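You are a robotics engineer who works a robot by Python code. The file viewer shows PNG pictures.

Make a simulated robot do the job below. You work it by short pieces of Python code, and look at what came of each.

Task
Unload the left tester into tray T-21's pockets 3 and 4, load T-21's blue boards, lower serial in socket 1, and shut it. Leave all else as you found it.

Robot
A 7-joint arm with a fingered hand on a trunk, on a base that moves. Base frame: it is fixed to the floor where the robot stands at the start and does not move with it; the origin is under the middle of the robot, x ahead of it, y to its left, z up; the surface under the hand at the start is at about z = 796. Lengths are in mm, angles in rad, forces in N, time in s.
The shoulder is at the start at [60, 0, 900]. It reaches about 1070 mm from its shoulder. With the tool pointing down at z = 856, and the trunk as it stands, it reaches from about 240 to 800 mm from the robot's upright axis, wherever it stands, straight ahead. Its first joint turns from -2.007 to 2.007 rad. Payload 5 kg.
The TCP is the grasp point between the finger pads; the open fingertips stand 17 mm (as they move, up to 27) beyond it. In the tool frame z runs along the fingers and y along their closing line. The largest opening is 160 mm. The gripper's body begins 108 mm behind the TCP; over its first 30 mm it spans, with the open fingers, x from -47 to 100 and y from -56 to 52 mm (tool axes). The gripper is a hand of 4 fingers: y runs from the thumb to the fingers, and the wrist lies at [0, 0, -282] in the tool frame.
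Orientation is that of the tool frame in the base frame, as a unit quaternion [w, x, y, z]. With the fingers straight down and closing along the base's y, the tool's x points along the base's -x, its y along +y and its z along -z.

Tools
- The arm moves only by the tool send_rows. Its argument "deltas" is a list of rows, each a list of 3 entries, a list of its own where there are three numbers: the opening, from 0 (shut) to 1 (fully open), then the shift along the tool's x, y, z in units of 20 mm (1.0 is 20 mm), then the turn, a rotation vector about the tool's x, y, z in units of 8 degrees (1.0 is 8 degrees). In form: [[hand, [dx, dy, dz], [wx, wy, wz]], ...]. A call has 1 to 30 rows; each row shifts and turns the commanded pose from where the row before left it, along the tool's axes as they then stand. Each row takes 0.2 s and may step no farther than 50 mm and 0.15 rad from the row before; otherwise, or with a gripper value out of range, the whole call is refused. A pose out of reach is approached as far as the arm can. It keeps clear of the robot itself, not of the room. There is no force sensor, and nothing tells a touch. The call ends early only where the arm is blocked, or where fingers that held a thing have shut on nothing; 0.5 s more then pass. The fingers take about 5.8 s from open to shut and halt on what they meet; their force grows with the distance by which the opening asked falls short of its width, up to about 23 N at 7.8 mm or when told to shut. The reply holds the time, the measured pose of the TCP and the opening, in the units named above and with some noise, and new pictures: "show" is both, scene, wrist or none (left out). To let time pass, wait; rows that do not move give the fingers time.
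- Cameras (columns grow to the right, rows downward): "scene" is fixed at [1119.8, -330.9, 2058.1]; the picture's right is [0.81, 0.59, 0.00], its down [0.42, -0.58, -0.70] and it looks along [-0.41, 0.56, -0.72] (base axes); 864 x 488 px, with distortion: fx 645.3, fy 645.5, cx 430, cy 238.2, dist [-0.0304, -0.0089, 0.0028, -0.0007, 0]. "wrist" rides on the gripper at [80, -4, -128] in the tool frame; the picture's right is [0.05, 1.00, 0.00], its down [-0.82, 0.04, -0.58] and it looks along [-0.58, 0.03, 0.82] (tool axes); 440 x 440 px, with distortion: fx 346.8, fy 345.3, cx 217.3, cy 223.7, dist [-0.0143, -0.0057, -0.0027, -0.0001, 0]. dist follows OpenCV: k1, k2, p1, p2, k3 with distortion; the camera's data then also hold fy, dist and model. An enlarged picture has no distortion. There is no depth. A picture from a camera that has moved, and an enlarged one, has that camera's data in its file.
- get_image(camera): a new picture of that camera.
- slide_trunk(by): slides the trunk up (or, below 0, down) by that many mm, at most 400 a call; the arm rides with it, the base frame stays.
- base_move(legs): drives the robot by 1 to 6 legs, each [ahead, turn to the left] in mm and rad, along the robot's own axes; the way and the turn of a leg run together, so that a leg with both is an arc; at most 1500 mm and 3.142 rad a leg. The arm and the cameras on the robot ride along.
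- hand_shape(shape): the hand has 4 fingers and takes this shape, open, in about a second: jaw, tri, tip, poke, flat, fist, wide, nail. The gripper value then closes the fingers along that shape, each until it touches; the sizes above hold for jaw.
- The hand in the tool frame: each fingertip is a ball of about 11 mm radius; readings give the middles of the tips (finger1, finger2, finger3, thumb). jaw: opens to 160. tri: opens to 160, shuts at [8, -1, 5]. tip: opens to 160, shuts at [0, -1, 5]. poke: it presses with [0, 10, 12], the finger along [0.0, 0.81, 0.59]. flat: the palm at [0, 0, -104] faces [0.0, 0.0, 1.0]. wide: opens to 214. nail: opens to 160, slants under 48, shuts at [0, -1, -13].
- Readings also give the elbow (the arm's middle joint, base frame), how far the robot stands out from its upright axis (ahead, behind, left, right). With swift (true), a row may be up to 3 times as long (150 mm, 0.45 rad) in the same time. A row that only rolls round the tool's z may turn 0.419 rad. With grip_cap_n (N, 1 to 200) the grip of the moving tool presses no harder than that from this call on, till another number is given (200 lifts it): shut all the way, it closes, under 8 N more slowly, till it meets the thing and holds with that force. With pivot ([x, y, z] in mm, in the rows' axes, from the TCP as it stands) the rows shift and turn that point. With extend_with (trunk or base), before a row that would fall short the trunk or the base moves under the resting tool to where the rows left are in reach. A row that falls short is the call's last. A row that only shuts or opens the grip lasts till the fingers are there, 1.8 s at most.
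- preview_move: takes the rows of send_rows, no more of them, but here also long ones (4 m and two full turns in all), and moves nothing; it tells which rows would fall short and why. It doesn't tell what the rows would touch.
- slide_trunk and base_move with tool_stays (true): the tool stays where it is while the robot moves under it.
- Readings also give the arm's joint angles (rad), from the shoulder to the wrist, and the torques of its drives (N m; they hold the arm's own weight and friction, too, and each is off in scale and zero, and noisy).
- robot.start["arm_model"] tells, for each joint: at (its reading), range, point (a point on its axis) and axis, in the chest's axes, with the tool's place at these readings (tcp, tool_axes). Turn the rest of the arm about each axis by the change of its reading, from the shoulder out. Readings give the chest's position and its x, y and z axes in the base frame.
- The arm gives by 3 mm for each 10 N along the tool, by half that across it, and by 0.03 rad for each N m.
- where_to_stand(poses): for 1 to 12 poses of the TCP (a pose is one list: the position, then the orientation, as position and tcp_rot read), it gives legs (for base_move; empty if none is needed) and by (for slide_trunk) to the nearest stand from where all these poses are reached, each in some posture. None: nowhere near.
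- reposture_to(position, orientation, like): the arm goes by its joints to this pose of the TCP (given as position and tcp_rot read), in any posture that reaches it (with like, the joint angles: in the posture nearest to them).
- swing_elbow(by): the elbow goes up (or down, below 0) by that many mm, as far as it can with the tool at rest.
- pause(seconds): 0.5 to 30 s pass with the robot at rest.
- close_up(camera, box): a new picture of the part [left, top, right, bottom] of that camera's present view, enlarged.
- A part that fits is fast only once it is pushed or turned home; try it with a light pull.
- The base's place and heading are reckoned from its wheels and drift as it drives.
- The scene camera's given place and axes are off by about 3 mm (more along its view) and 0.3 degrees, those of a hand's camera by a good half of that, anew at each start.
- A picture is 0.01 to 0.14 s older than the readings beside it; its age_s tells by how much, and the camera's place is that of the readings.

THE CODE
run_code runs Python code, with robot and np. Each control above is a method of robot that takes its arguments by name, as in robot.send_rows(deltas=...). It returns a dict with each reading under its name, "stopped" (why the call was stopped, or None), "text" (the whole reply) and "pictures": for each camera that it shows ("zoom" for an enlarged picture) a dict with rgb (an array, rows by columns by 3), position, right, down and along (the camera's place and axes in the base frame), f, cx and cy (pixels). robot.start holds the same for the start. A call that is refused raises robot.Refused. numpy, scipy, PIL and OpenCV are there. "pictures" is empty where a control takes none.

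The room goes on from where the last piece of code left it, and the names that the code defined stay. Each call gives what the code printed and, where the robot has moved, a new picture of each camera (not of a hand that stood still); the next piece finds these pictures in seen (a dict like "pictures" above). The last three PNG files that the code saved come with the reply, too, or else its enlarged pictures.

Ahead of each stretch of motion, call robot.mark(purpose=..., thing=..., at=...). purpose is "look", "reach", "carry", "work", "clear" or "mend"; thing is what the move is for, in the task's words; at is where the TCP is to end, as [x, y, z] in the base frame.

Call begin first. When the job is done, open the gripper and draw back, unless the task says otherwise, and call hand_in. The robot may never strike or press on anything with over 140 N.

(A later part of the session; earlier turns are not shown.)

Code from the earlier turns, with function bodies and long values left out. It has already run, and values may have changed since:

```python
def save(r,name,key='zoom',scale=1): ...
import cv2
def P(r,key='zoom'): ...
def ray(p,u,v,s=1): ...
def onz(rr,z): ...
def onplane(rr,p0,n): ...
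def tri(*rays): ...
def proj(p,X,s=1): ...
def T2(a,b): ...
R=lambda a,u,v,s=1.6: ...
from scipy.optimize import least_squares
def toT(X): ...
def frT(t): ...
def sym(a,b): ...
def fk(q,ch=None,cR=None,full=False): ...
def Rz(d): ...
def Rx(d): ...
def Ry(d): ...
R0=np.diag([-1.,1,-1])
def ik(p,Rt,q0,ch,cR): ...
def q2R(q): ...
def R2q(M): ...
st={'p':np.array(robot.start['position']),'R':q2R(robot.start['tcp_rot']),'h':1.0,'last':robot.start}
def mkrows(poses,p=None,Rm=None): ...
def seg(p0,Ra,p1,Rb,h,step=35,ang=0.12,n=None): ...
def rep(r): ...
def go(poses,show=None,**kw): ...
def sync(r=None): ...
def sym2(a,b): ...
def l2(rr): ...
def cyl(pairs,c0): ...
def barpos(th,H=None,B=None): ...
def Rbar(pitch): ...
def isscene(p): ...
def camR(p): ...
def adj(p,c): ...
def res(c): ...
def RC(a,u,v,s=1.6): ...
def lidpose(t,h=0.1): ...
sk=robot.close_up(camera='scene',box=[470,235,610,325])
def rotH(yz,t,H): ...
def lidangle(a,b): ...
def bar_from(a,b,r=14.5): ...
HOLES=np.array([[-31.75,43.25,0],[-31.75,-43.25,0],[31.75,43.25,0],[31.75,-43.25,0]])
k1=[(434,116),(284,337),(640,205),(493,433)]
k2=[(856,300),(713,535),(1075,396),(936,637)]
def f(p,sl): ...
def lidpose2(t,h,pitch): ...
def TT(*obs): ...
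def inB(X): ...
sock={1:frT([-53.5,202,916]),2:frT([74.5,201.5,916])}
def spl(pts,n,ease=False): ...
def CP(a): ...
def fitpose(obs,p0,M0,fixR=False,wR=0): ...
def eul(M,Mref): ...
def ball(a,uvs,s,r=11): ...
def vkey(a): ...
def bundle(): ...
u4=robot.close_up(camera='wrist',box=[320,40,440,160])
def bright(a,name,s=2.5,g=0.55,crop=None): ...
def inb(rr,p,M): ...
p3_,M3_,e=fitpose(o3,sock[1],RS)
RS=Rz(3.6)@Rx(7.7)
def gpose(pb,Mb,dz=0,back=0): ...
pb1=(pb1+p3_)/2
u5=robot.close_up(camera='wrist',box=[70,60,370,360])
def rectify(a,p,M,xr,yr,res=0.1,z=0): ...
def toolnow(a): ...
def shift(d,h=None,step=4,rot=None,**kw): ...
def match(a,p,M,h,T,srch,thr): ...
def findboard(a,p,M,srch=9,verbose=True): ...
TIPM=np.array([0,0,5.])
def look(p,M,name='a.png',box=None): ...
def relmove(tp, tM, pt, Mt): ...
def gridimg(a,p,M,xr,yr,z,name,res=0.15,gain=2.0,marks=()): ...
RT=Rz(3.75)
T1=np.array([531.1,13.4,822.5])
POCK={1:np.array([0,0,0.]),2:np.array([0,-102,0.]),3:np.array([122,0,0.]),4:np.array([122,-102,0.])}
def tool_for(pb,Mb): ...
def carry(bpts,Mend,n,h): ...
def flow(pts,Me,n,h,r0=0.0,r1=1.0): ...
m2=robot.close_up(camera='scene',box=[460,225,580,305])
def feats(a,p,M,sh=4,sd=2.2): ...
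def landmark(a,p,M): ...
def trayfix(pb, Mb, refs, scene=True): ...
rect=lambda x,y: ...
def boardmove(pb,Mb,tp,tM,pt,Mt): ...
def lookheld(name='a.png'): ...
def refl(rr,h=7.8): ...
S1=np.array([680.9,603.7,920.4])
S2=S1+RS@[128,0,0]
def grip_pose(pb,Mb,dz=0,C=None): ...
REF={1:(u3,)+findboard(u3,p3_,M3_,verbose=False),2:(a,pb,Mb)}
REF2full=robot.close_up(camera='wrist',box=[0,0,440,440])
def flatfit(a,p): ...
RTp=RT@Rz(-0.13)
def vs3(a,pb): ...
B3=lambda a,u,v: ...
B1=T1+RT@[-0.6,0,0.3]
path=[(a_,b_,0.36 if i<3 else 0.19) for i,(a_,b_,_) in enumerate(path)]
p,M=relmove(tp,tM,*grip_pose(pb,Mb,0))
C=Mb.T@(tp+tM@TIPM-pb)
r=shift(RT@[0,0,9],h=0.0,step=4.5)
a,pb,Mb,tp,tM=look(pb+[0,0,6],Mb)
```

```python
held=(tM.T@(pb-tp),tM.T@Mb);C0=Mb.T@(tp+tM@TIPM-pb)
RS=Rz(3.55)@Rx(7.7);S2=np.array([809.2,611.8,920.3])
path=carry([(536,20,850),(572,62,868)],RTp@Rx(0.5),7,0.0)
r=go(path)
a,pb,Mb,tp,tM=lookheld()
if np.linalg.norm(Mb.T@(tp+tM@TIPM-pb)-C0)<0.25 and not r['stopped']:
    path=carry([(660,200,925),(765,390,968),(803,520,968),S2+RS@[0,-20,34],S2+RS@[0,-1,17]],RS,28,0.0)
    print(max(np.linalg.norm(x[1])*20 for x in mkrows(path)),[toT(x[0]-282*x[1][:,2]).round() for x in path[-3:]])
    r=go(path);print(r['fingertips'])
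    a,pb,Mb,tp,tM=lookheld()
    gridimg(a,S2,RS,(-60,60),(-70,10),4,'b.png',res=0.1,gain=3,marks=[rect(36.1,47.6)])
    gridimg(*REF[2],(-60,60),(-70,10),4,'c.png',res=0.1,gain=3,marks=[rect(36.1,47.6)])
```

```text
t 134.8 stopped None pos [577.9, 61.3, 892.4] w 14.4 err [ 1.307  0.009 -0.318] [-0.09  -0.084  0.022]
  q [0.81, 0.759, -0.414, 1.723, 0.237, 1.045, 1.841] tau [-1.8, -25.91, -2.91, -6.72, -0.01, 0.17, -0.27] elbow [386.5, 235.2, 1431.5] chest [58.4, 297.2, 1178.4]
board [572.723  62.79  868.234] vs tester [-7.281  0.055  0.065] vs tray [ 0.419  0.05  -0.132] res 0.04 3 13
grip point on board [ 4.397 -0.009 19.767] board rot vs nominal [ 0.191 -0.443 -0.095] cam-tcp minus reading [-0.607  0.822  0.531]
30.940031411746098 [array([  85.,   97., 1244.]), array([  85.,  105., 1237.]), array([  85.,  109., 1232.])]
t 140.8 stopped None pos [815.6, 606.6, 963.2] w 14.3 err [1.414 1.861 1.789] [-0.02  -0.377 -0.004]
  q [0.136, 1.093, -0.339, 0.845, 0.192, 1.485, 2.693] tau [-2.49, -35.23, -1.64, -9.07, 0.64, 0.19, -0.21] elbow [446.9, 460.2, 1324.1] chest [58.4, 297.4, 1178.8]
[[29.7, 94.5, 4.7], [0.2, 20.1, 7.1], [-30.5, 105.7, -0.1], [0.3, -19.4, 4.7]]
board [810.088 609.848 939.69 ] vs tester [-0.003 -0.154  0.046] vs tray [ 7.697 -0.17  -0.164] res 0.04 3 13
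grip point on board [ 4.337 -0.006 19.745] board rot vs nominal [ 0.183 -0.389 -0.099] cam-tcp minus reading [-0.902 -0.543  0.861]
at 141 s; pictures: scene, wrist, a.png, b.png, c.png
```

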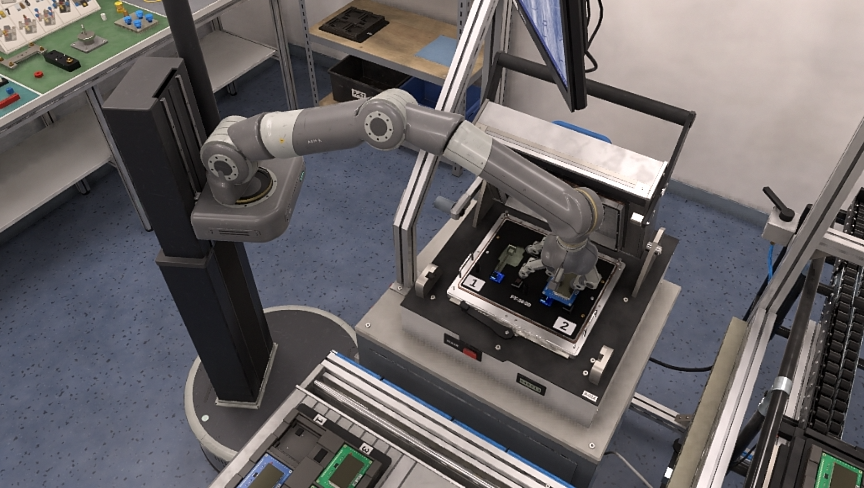

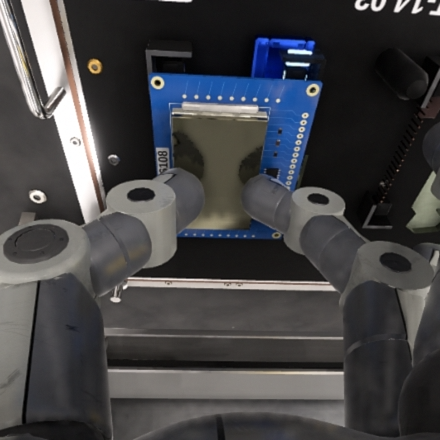

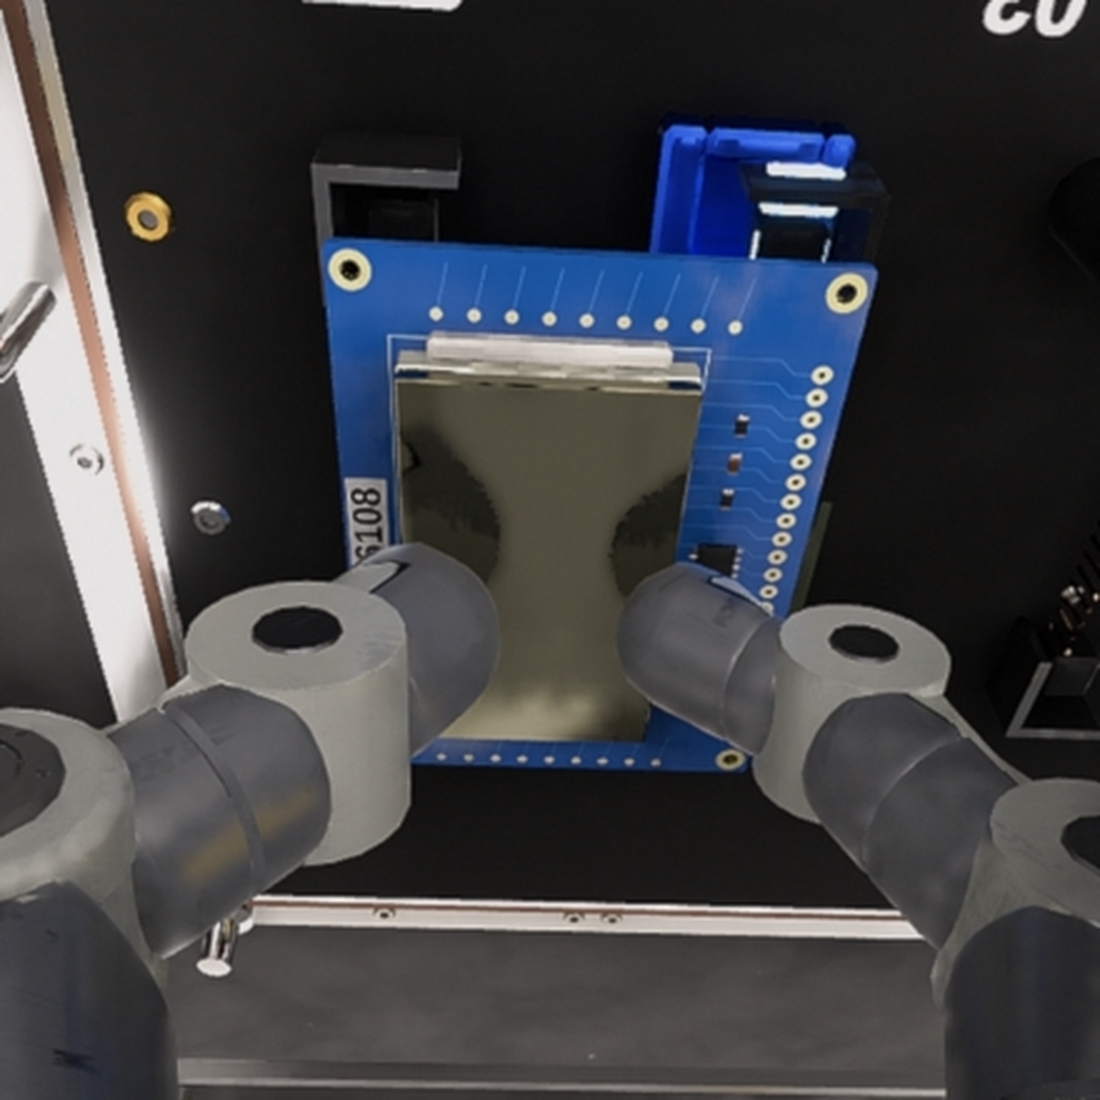

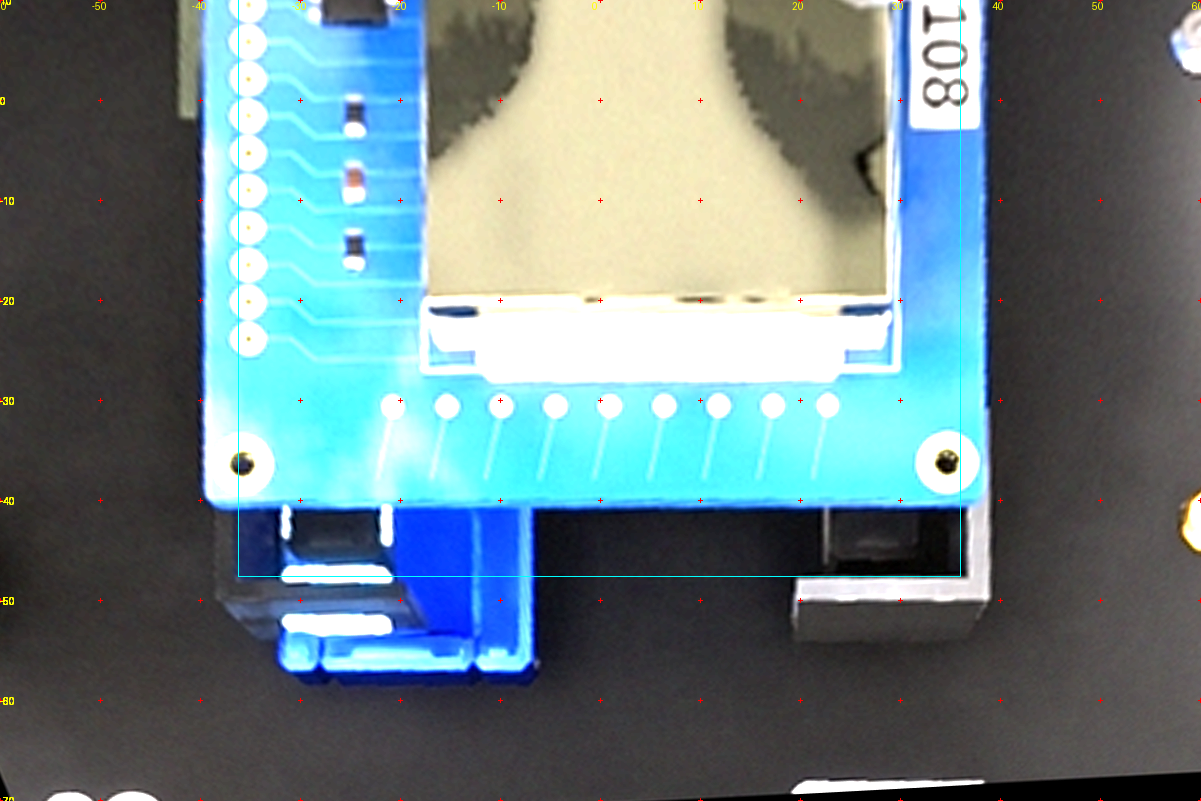

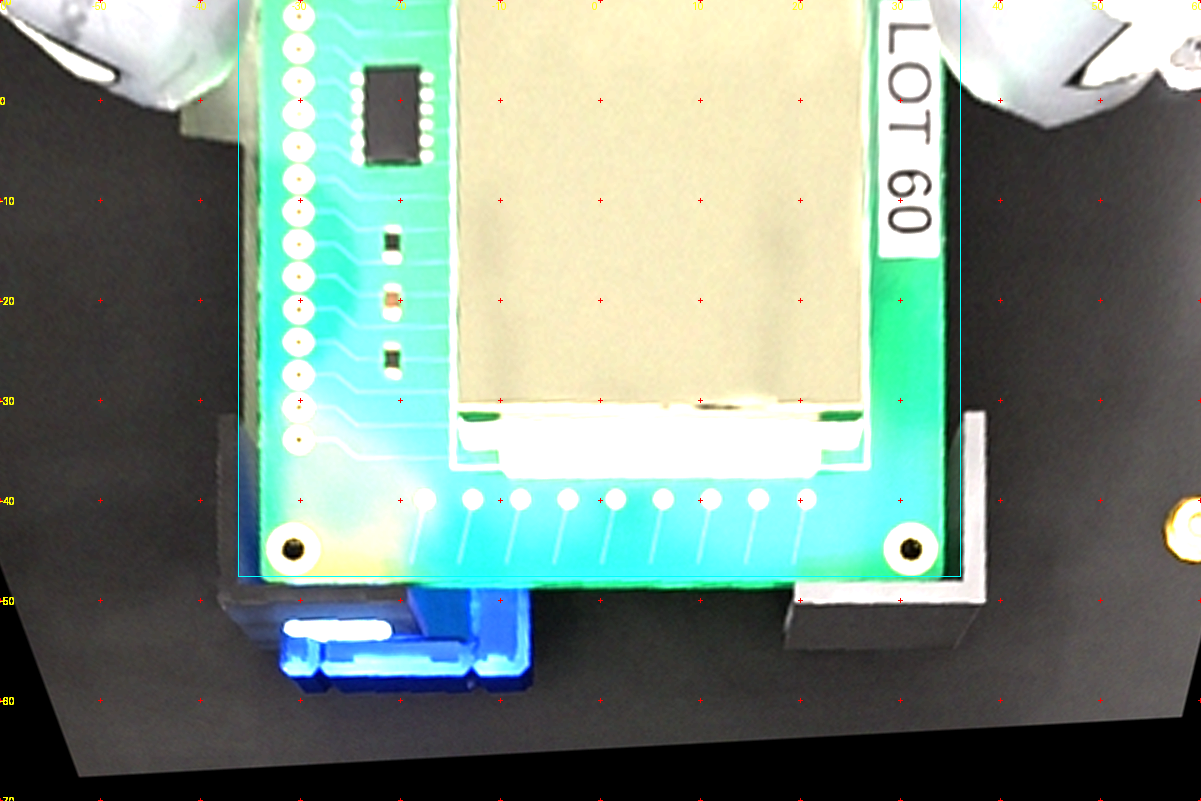

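```python
SKP={}
for k,kk in((1,k1),(2,k2)):
    p,M,_=fitpose([(h,RC(sk,*uv)) for h,uv in zip(HOLES,kk)],sock[k],RS,True);SKP[k]=fitpose(feats(sk,p,RS,2),p,RS,True)[0]
REF[1]=(u5,)+findboard(u5,pb1,RS,verbose=False);REF[2]=(REF2full,)+REF[2][1:]
PATCH={2:[((17,42),(-53,-48.3),4.2),((-34,-4),(-64,-55),-7),((60,70),(-42,-32),-10),((-30,8),(135,150),-11)],
       1:[((17,42),(-52,-48.3),4.2),((-84,-72),(6,18),-10),((-12,25),(135,150),-11)]}
def nestfix(k,a,pb,Mb,S):
    ra,rp,rM=REF[k];X=S.copy()
    b=robot.close_up(camera='scene',box=[470,235,610,325]);so=landmark(b,pb+SKP[k]-S,Mb)
    for it in range(2):
        wo=[];sc=[]
        for xr,yr,z in PATCH[k]:
            T=np.sqrt(rectify(ra,rp,rM,xr,yr,.1,z).astype('float32'));I=np.sqrt(rectify(a,X,RS,(xr[0]-4,xr[1]+4),(yr[0]-4,yr[1]+4),.1,z).astype('float32'))
            c=cv2.matchTemplate(I,T,cv2.TM_CCOEFF_NORMED);j,i=np.unravel_index(c.argmax(),c.shape);h=np.array([np.mean(xr),np.mean(yr),z]);sc.append((round(float(c.max()),2),round(i*.1-4,1).item(),round(j*.1-4,1).item()))
            if c.max()>.75:
                W=X+RS@(h+[i*.1-4,j*.1-4,0]);o=CP(a)['position'];wo.append((h,(o,(W-o)/np.linalg.norm(W-o))))
        def f(x): return np.concatenate([np.cross(x+RS@h-o,d)/(.15 if h[1]<100 else .6) for h,(o,d) in wo]+[np.cross(pb+SKP[k]-x+Mb@h-o,d)/.25 for h,(o,d) in so]+[(x-S)/1.5])
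        X=least_squares(f,X).x
    print('nest fix',RS.T@(X-S),sc,len(so));print('board in nest',RS.T@(pb-X));return X
Sn=nestfix(2,a,pb,Mb,S2)
p,M=boardmove(pb,Mb,tp,tM,Sn+RS@[0.1,-0.2,7.5],RS)
r=go(flow([st['p'],p],M,4,0.0));print(r['fingertips'])
a,pb,Mb,tp,tM=lookheld();Sn=nestfix(2,a,pb,Mb,S2)
```

```text
nest fix [0.212 0.02  1.07 ] [(0.97, 0.1, 0.1), (0.93, 0.0, 0.2), (0.97, 0.0, 0.0), (0.99, 4.0, 1.3)] 7
board in nest [ 0.554  0.593 18.413]
t 142.1 stopped None pos [814.4, 606.0, 952.2] w 14.3 err [0.643 0.613 1.722] [ 0.465 -0.05   0.165]
  q [0.14, 1.107, -0.333, 0.845, 0.204, 1.473, 2.69] tau [-2.37, -34.66, -1.62, -9.88, 0.64, 0.3, -0.19] elbow [449.2, 455.3, 1320.9] chest [58.3, 297.3, 1178.8]
[[29.7, 94.5, 4.7], [0.2, 20.1, 7.1], [-30.5, 105.7, -0.1], [0.3, -19.4, 4.7]]
board [809.552 609.697 926.99 ] vs tester [0.358 0.104 0.113] vs tray [ 8.058  0.083 -0.08 ] res 0.05 3 13
grip point on board [ 4.346 -0.009 19.763] board rot vs nominal [ 0.219 -0.414 -0.094] cam-tcp minus reading [-0.105 -0.235 -0.866]
nest fix [-0.038 -1.03  -0.62 ] [(0.96, 0.2, 0.1), (0.92, -0.2, 0.0), (0.98, 0.0, 0.1), (0.99, -0.2, 0.0)] 7
board in nest [ 0.259 -0.175  7.533]
at 142 s; pictures: scene, wrist, a.png
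```

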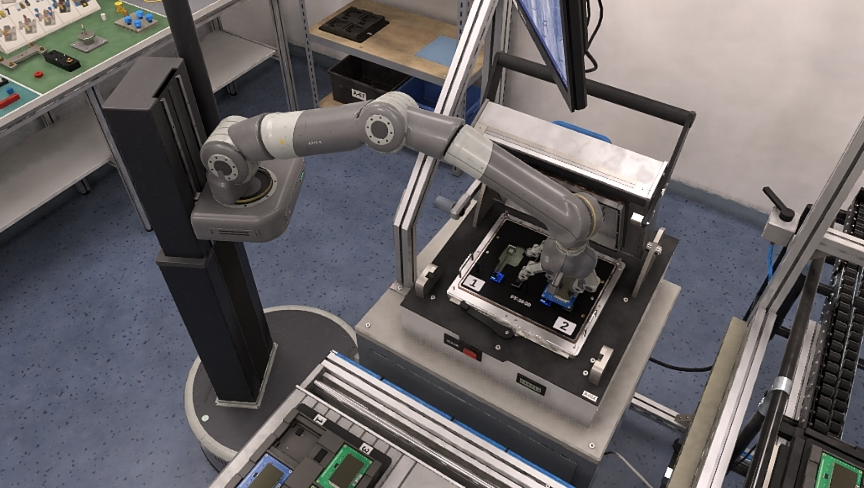

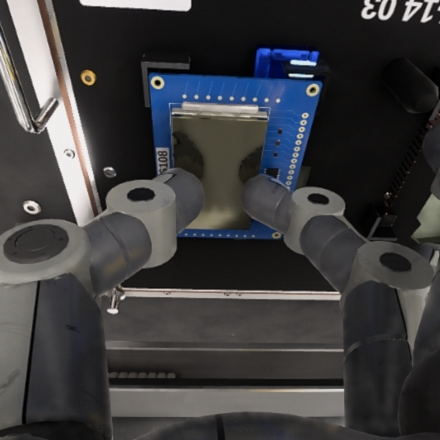

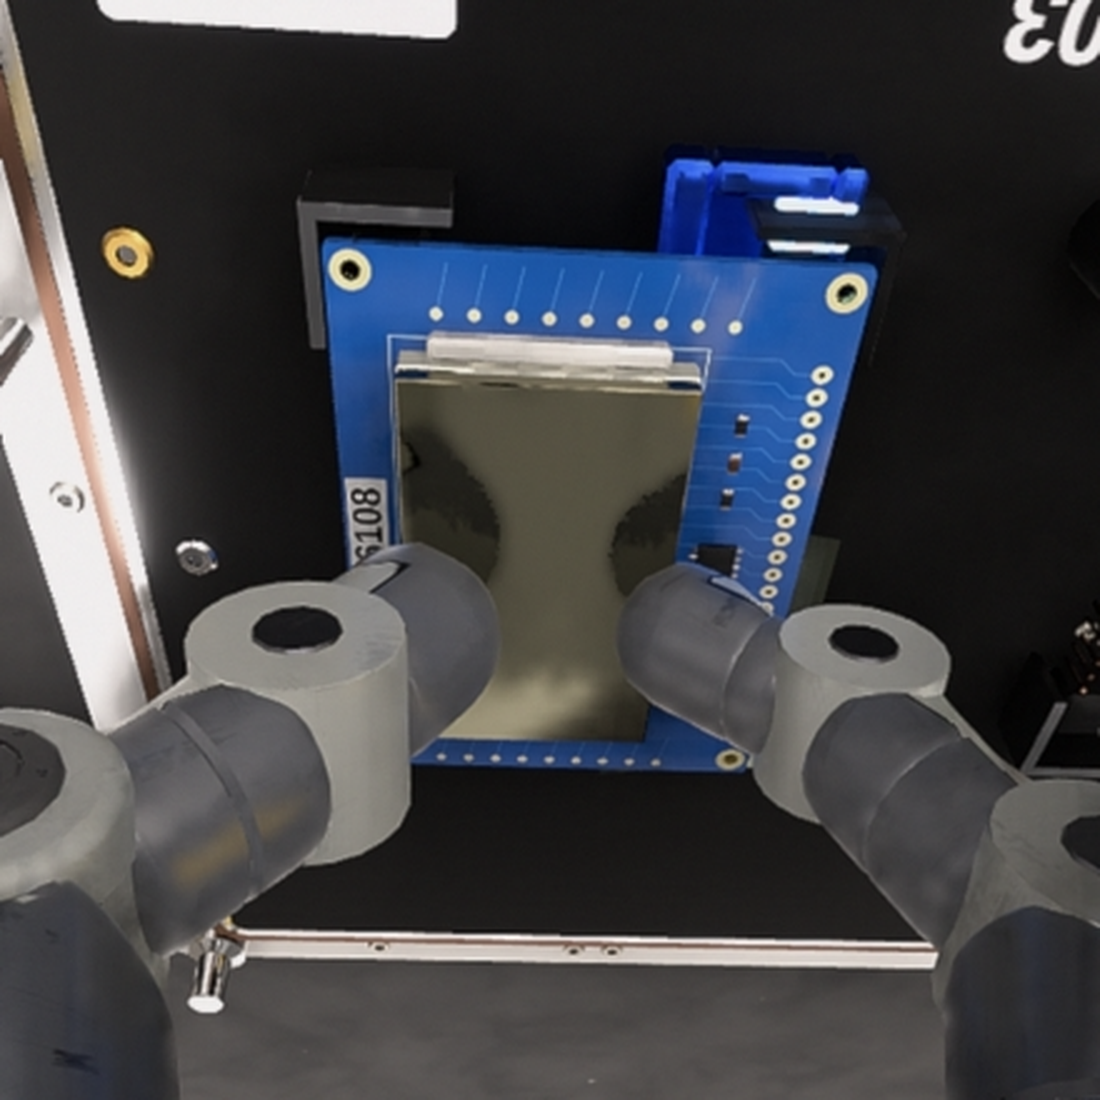

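```python
r=shift(RS@[-0.1,0,-7.6],step=2);print(r['fingertips'])
a,pb,Mb,tp,tM=lookheld();Sn=nestfix(2,a,pb,Mb,S2);d=RS.T@(pb-Sn)
if d[2]<1.5 and np.abs(eul(Mb,RS)).max()<1:
    robot.mark(purpose='clear',thing="blue board SN 6108 in socket 2",at=st['p'].tolist())
    r=go([(st['p'],st['R'],0.19)]);print(r['fingertips'])
    a,pb,Mb,tp,tM=look(Sn,RS,box=[50,0,390,340]);Sn=nestfix(2,a,pb,Mb,S2)
```

```text
t 143.2 stopped None pos [812.9, 606.8, 945.5] w 14.4 err [-0.694  0.403  2.554] [ 0.47  -0.211  0.142]
  q [0.14, 1.115, -0.332, 0.848, 0.211, 1.457, 2.691] tau [-3.12, -33.09, -1.65, -7.85, 0.55, 0.11, -0.16] elbow [447.5, 459.4, 1315.6] chest [58.1, 297.2, 1178.8]
[[29.7, 94.5, 4.7], [0.2, 20.1, 7.1], [-30.5, 105.7, -0.1], [0.3, -19.4, 4.7]]
board [809.8   610.325 919.792] vs tester [-0.09  -0.006  0.103] vs tray [ 7.61  -0.026 -0.098] res 0.04 3 13
grip point on board [ 4.432 -0.167 19.768] board rot vs nominal [-0.238 -0.487 -0.094] cam-tcp minus reading [ 1.687 -0.41  -1.351]
nest fix [ 0.501 -1.119 -0.439] [(0.96, 0.1, 0.0), (0.94, 0.1, 0.0), (0.98, 0.0, 0.0), (0.99, 0.1, -0.5)] 7
board in nest [ 0.006 -0.444  0.138]
t 144.5 stopped None pos [813.6, 607.4, 945.1] w 31.8 err [0.006 1.003 2.154] [ 0.465 -0.05   0.165]
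  q [0.14, 1.117, -0.332, 0.848, 0.213, 1.457, 2.691] tau [-2.24, -34.46, -1.6, -9.08, 0.54, 0.29, -0.28] elbow [447.5, 459.4, 1315.6] chest [58.3, 297.3, 1178.8]
[[29.4, 121.6, -10.9], [-0.3, 25.0, 6.2], [-30.0, 124.6, -15.2], [0.2, -28.8, 3.0]]
board [809.612 611.312 919.773] vs tester [-0.018  0.012  0.088] vs tray [ 7.682 -0.007 -0.111] res 0.03 4 14
grip point on board [ 3.525  0.099 18.562] board rot vs nominal [-0.223 -0.487  0.023] cam-tcp minus reading [-0.125  0.312 -2.135]
nest fix [-0.538 -0.044 -0.442] [(0.94, 0.1, 0.0), (0.95, 0.0, 0.0), (0.97, 0.0, 0.0), (0.99, 0.3, -0.2)] 7
board in nest [ 0.919 -0.535 -0.011]
at 145 s; pictures: scene, wrist, a.png
```

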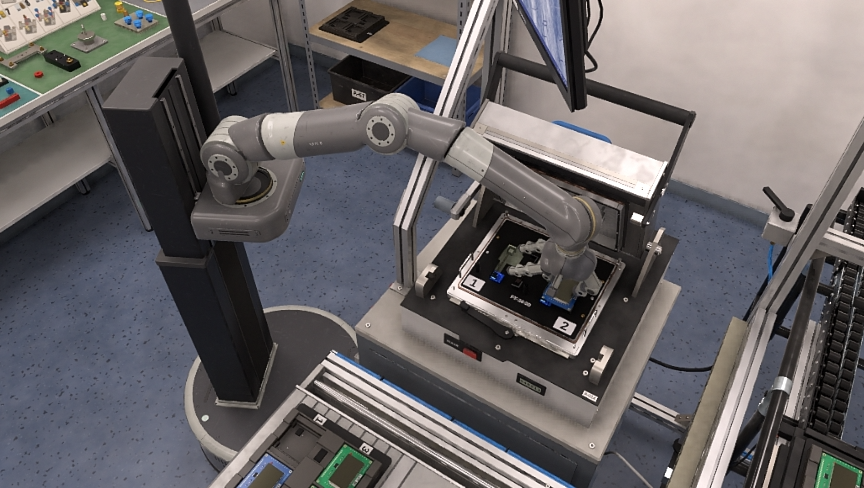

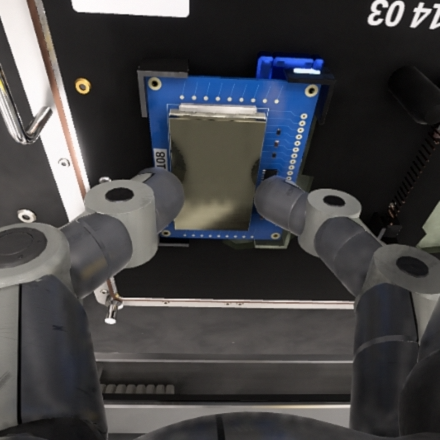

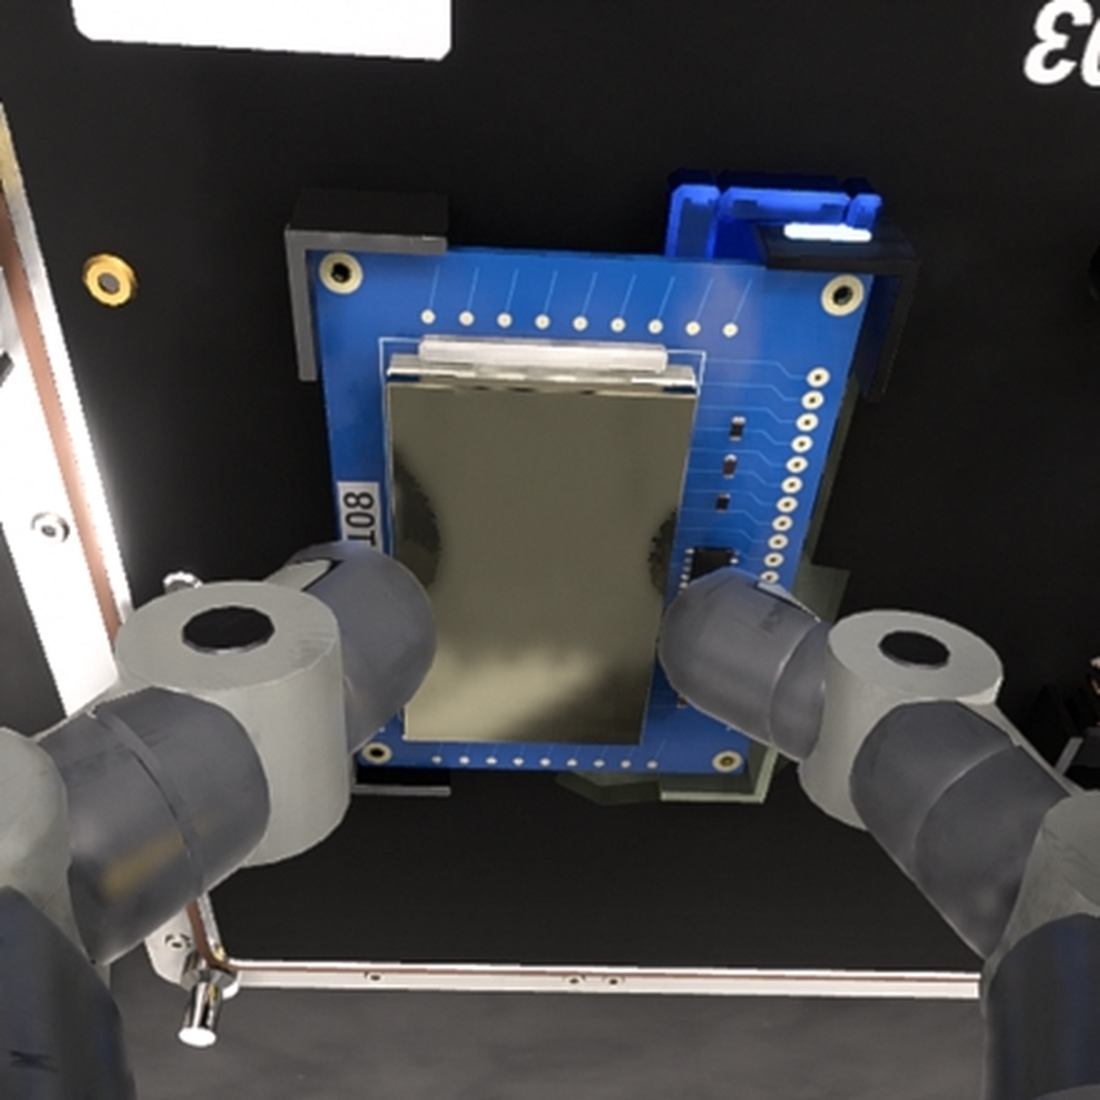

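```python
B2=B1+RT@POCK[2]
p,M=grip_pose(B2,RTp,11);p=p+[-2,0,1]
up=st['p']+RS@[0,-1,12]
first=seg(st['p'],st['R'],up,st['R'],0.19,n=2)
keep=st['p'];st['p']=up
rest=flow([up,up+[-2,-25,25],(795,470,1000),(700,230,950),(575,-30,893),p+[4,8,12],p],M,27,0.19,0.15,0.85);st['p']=keep
path=first+rest
print(max(np.linalg.norm(x[1])*20 for x in mkrows(path)))
robot.mark(purpose='reach',thing="blue board SN 6103 in pocket 2",at=grip_pose(B2,RTp)[0].tolist())
r=go(path);print(r['fingertips'])
a,pb,Mb,tp,tM=look(B2,RTp)
b=robot.close_up(camera='scene',box=[470,235,610,325]);bright(b,'b.png',1.6,.7)
```

```text
40.528414786340676
t 150.7 stopped None pos [541.3, -89.3, 857.8] w 31.7 err [ 0.728  0.364 -0.938] [0.108 0.149 0.104]
  q [1.082, 0.953, -0.415, 1.447, 0.199, 1.164, 1.618] tau [-2.6, -30.13, -3.56, -6.39, 0.1, 0.1, -0.19] elbow [389.0, 142.4, 1375.2] chest [58.3, 297.0, 1178.6]
[[30.1, 119.2, -9.8], [-0.3, 25.0, 6.2], [-30.0, 124.6, -15.2], [-0.4, -27.9, 3.9]]
board [535.978 -87.599 822.778] vs tester [-7.406  0.02   0.01 ] vs tray [ 0.294  0.018 -0.188] res 0.03 2 12
grip point on board [ 4.885  0.392 30.716] board rot vs nominal [ 0.163 -0.148 -0.252] cam-tcp minus reading [-0.324  1.451  0.629]
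at 151 s; pictures: scene, wrist, a.png, b.png
```

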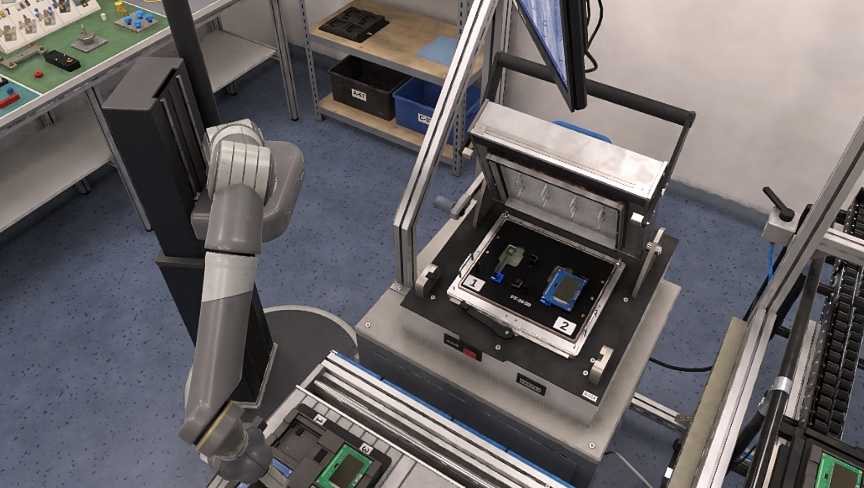

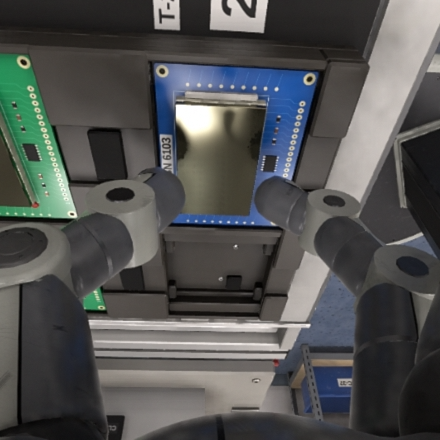

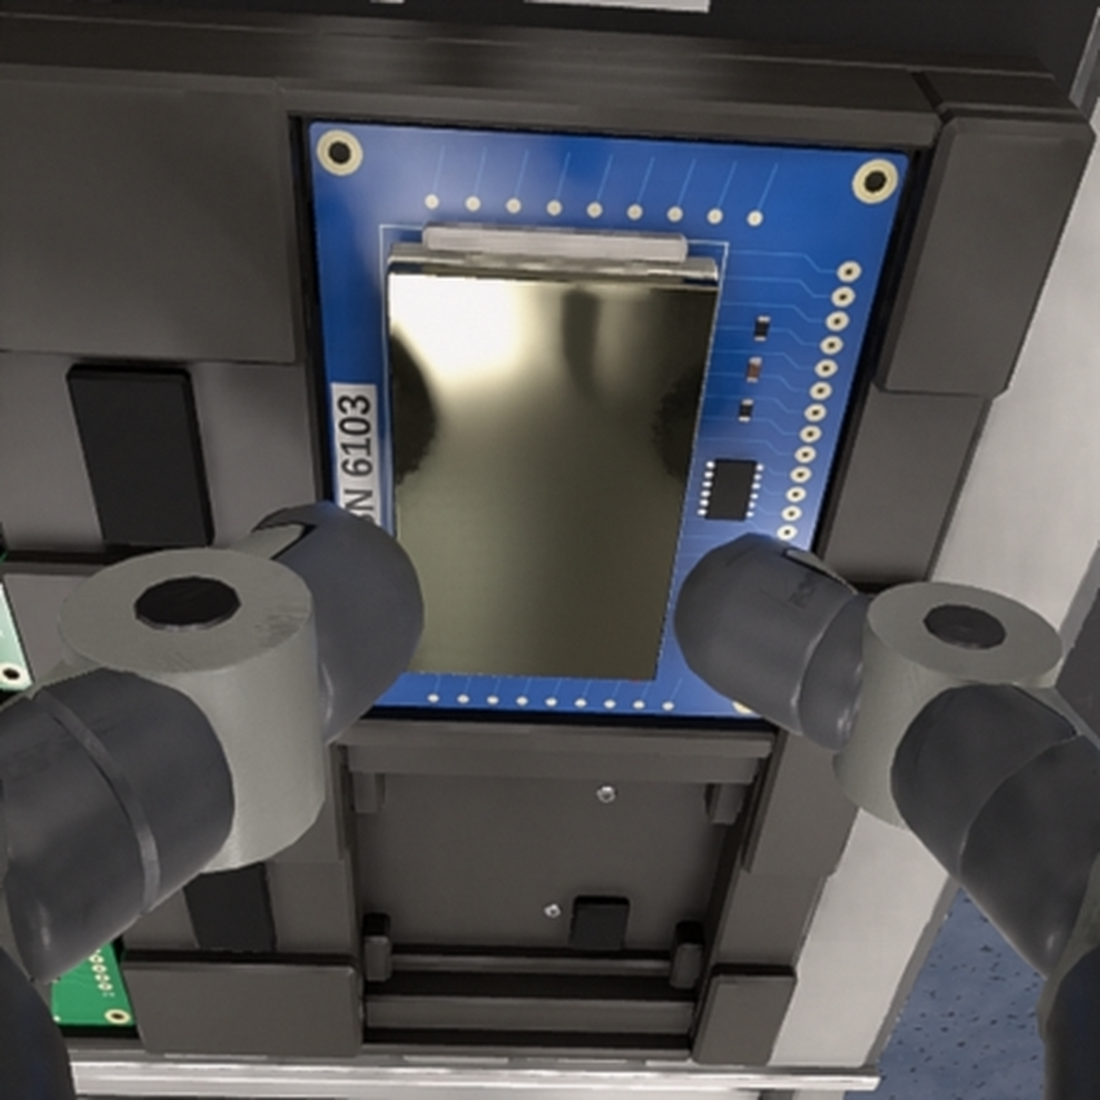

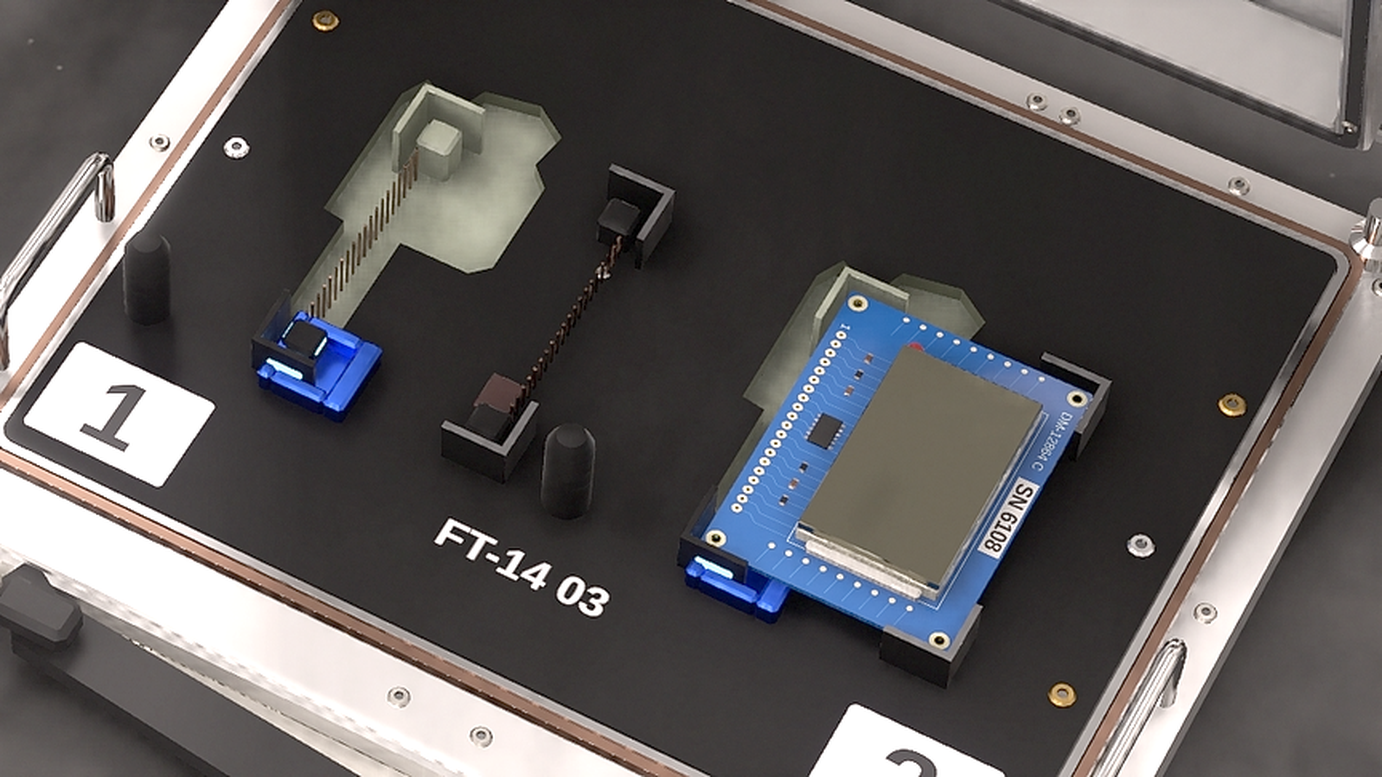

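```python
CG=np.array([4.8,-0.6,19.0])
p,M=relmove(tp,tM,*grip_pose(pb,Mb,-0.2))
r=go(flow([st['p'],p],M,4,0.19));print(r['fingertips'])
a,pb,Mb,tp,tM=look(pb,Mb)
C=Mb.T@(tp+tM@TIPM-pb)
if 18.0<C[2]<19.6 and abs(C[0]-4.8)<1.2 and abs(C[1]+.6)<1.8:
    r=go([(st['p'],st['R'],0.0)],grip_cap_n=6);print(r['fingertips'])
    a,pb,Mb,tp,tM=look(pb,Mb);C=Mb.T@(tp+tM@TIPM-pb)
    if 12<r['width']<18.5 and C[2]<20.1:
        robot.mark(purpose='carry',thing="blue board SN 6103 to socket 1",at=grip_pose(S1,RS)[0].tolist())
        r=shift(RT@[0,0,9],h=0.0,step=4.5);print(r['fingertips'])
        a,pb,Mb,tp,tM=look(pb+[0,0,6],Mb)
```

```text
t 151.9 stopped None pos [539.9, -89.6, 846.1] w 31.7 err [-0.626  1.014 -0.715] [ 0.188 -0.086  0.001]
  q [1.091, 0.972, -0.408, 1.443, 0.22, 1.147, 1.616] tau [-2.42, -29.91, -3.24, -6.3, 0.07, 0.1, -0.27] elbow [391.0, 135.1, 1369.5] chest [58.2, 297.1, 1178.6]
[[30.1, 119.2, -9.8], [-0.3, 25.0, 6.2], [-30.0, 124.6, -15.2], [-0.4, -27.9, 3.9]]
board [536.446 -86.673 822.324] vs tester [-7.298 -0.07  -0.019] vs tray [ 0.402 -0.07  -0.224] res 0.05 4 14
grip point on board [ 4.233 -0.458 19.42 ] board rot vs nominal [-0.065  0.211  0.263] cam-tcp minus reading [0.867 1.774 0.577]
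t 153.4 stopped None pos [540.1, -90.1, 846.9] w 14.0 err [-0.426  0.514  0.085] [ 0.188 -0.086  0.001]
  q [1.091, 0.97, -0.408, 1.445, 0.218, 1.147, 1.616] tau [-3.09, -28.51, -3.52, -6.85, 0.04, 0.2, -0.22] elbow [391.0, 135.1, 1369.5] chest [58.2, 297.1, 1178.6]
[[30.4, 113.3, -5.5], [0.5, 20.3, 6.5], [-29.3, 115.1, -7.2], [0.5, -19.8, 4.5]]
board [534.272 -88.712 821.69 ] vs tester [-7.445  0.03  -0.148] vs tray [ 0.255  0.039 -0.345] res 0.04 3 13
grip point on board [ 4.145 -0.54  20.06 ] board rot vs nominal [-0.036  0.201  0.083] cam-tcp minus reading [-1.545  0.204 -0.221]
t 154.3 stopped None pos [540.0, -89.9, 853.3] w 14.5 err [-0.526  0.714 -2.515] [ 0.271 -0.164 -0.006]
  q [1.087, 0.958, -0.414, 1.449, 0.213, 1.155, 1.614] tau [-2.54, -29.74, -3.96, -6.77, -0.06, 0.28, -0.25] elbow [392.9, 140.6, 1370.2] chest [58.3, 297.1, 1178.6]
[[29.9, 98.9, 3.2], [0.5, 20.3, 6.5], [-29.5, 99.1, 2.8], [0.5, -19.8, 4.5]]
board [536.593 -87.149 829.747] vs tester [-7.323  0.274 -0.13 ] vs tray [ 0.378  0.281 -0.311] res 0.03 3 13
grip point on board [ 3.839 -0.494 19.936] board rot vs nominal [0.017 0.512 0.154] cam-tcp minus reading [0.647 1.554 1.293]
at 154 s; pictures: scene, wrist, a.png
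```

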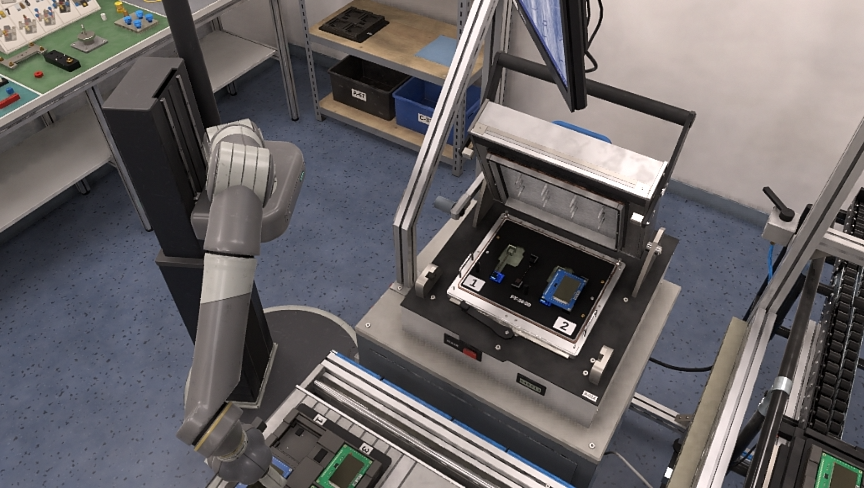

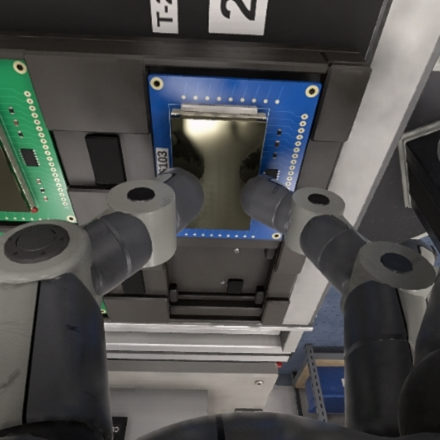

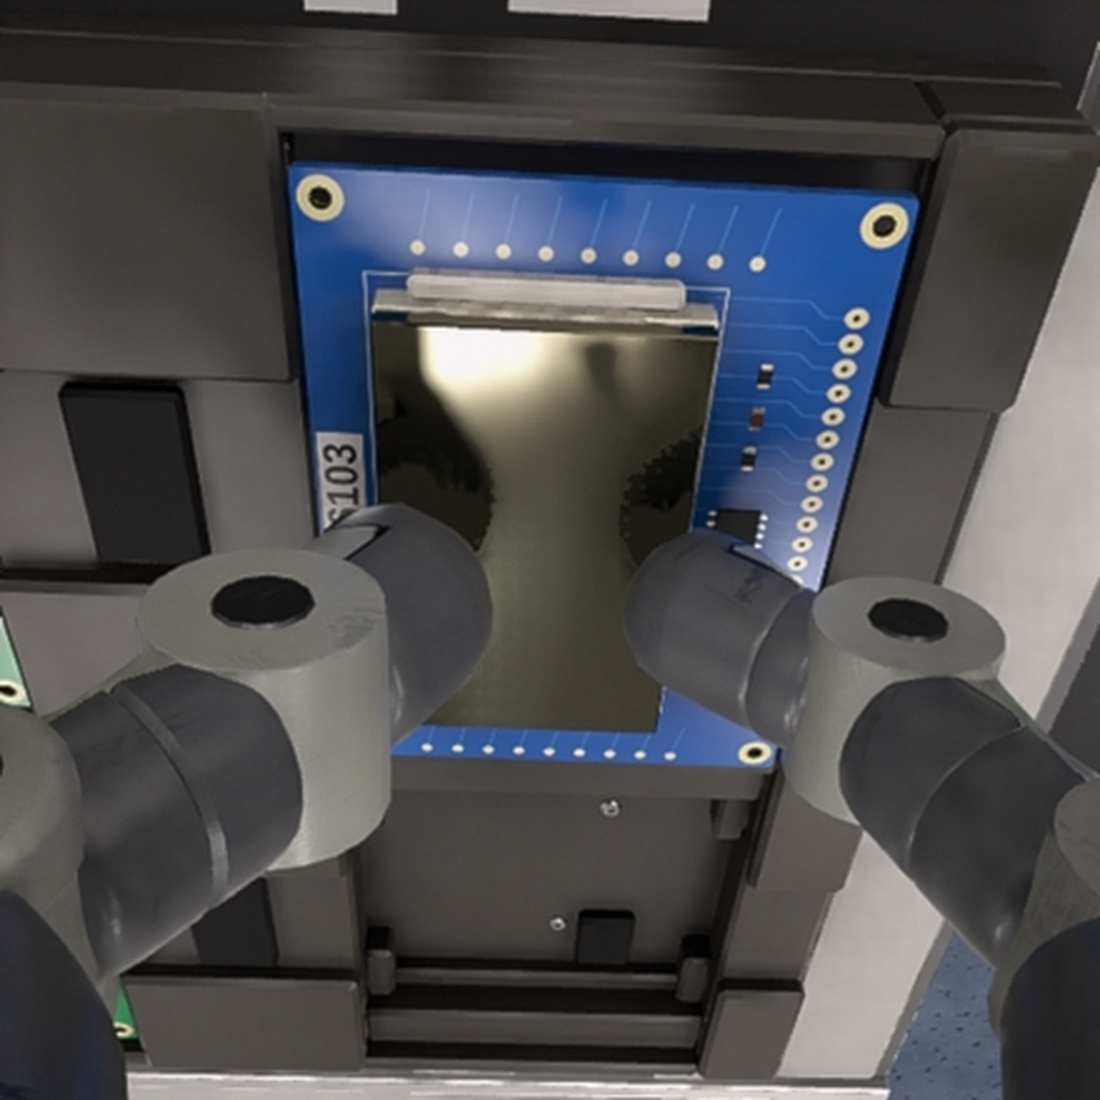

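```python
print('bail corner',tri(inb(RC(u4,715,612,2),p3_,M3_),inb(RC(m2,222,280),SKP[1],RS)),'foot',tri(inb(RC(u4,583,462,2),p3_,M3_),inb(RC(m2,227,340),SKP[1],RS)))
held=(tM.T@(pb-tp),tM.T@Mb);C0=Mb.T@(tp+tM@TIPM-pb)
path=carry([(541,-81,850),(562,-30,868)],RTp@Rx(0.5),7,0.0)
r=go(path)
a,pb,Mb,tp,tM=lookheld()
if np.linalg.norm(Mb.T@(tp+tM@TIPM-pb)-C0)<0.25 and not r['stopped']:
    path=carry([(625,170,922),(682,380,966),(686,510,968),S1+RS@[0,-20,36],S1+RS@[0,-1.5,17]],RS@Ry(3.5),29,0.0)
    print(max(np.linalg.norm(x[1])*20 for x in mkrows(path)),[toT(x[0]-282*x[1][:,2]).round() for x in path[-3:]])
    r=go(path);print(r['fingertips'])
    a,pb,Mb,tp,tM=lookheld();Sn=nestfix(1,a,pb,Mb,S1)
    print('spare',RS.T@(tp+tM@r['fingertips'][0]-Sn))
    gridimg(a,Sn,RS,(-60,60),(-70,10),4,'b.png',res=0.1,gain=3,marks=[rect(36.1,47.6)])
```

```text
bail corner (array([-101.673,  -21.641,    7.975]), array([0.101, 0.101])) foot (array([-100.94 ,  -21.437,  -16.889]), array([0.206, 0.206]))
t 156.2 stopped None pos [566.1, -30.0, 891.8] w 14.5 err [ 0.161  1.245 -1.063] [ 0.418  0.033 -0.119]
  q [0.984, 0.848, -0.405, 1.546, 0.192, 1.157, 1.707] tau [-2.66, -29.18, -3.0, -6.99, -0.01, 0.34, -0.2] elbow [388.0, 179.4, 1408.6] chest [58.3, 297.0, 1178.5]
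board [562.284 -27.32  866.757] vs tester [-6.827  0.2   -0.092] vs tray [ 0.873  0.204 -0.279] res 0.02 3 13
grip point on board [ 3.776 -0.49  19.918] board rot vs nominal [0.002 0.587 0.166] cam-tcp minus reading [ 0.15   1.267 -0.223]
32.02879952647638 [array([ -32.,   97., 1244.]), array([ -31.,  104., 1237.]), array([ -31.,  108., 1231.])]
t 162.4 stopped None pos [686.8, 595.5, 963.8] w 14.5 err [ 0.031 -0.226  2.554] [ 0.447 -0.027 -0.177]
  q [0.04, 0.764, -0.302, 1.471, 0.284, 1.196, 2.688] tau [-2.23, -29.21, -0.95, -8.24, 0.62, 0.23, -0.29] elbow [371.7, 460.5, 1432.3] chest [59.2, 295.9, 1179.0]
[[30.7, 93.5, 3.9], [0.5, 20.3, 6.5], [-30.2, 94.2, 5.5], [0.5, -19.8, 4.5]]
board [682.842 600.516 939.157] vs tester [ 0.309  3.583 -0.101] vs tray [ 8.013  3.571 -0.06 ] res 0.03 3 13
grip point on board [ 3.741 -0.5   19.886] board rot vs nominal [-0.027  0.578  0.167] cam-tcp minus reading [ 1.614  0.653 -0.521]
nest fix [ 1.754  0.195 -0.307] [(0.97, 0.0, 0.1), (0.68, -0.1, -0.1), (1.0, -0.1, 0.9)] 7
board in nest [-0.013 -0.95  19.337]
spare [-88.729 -31.616  41.111]
at 162 s; pictures: scene, wrist, a.png, b.png
```

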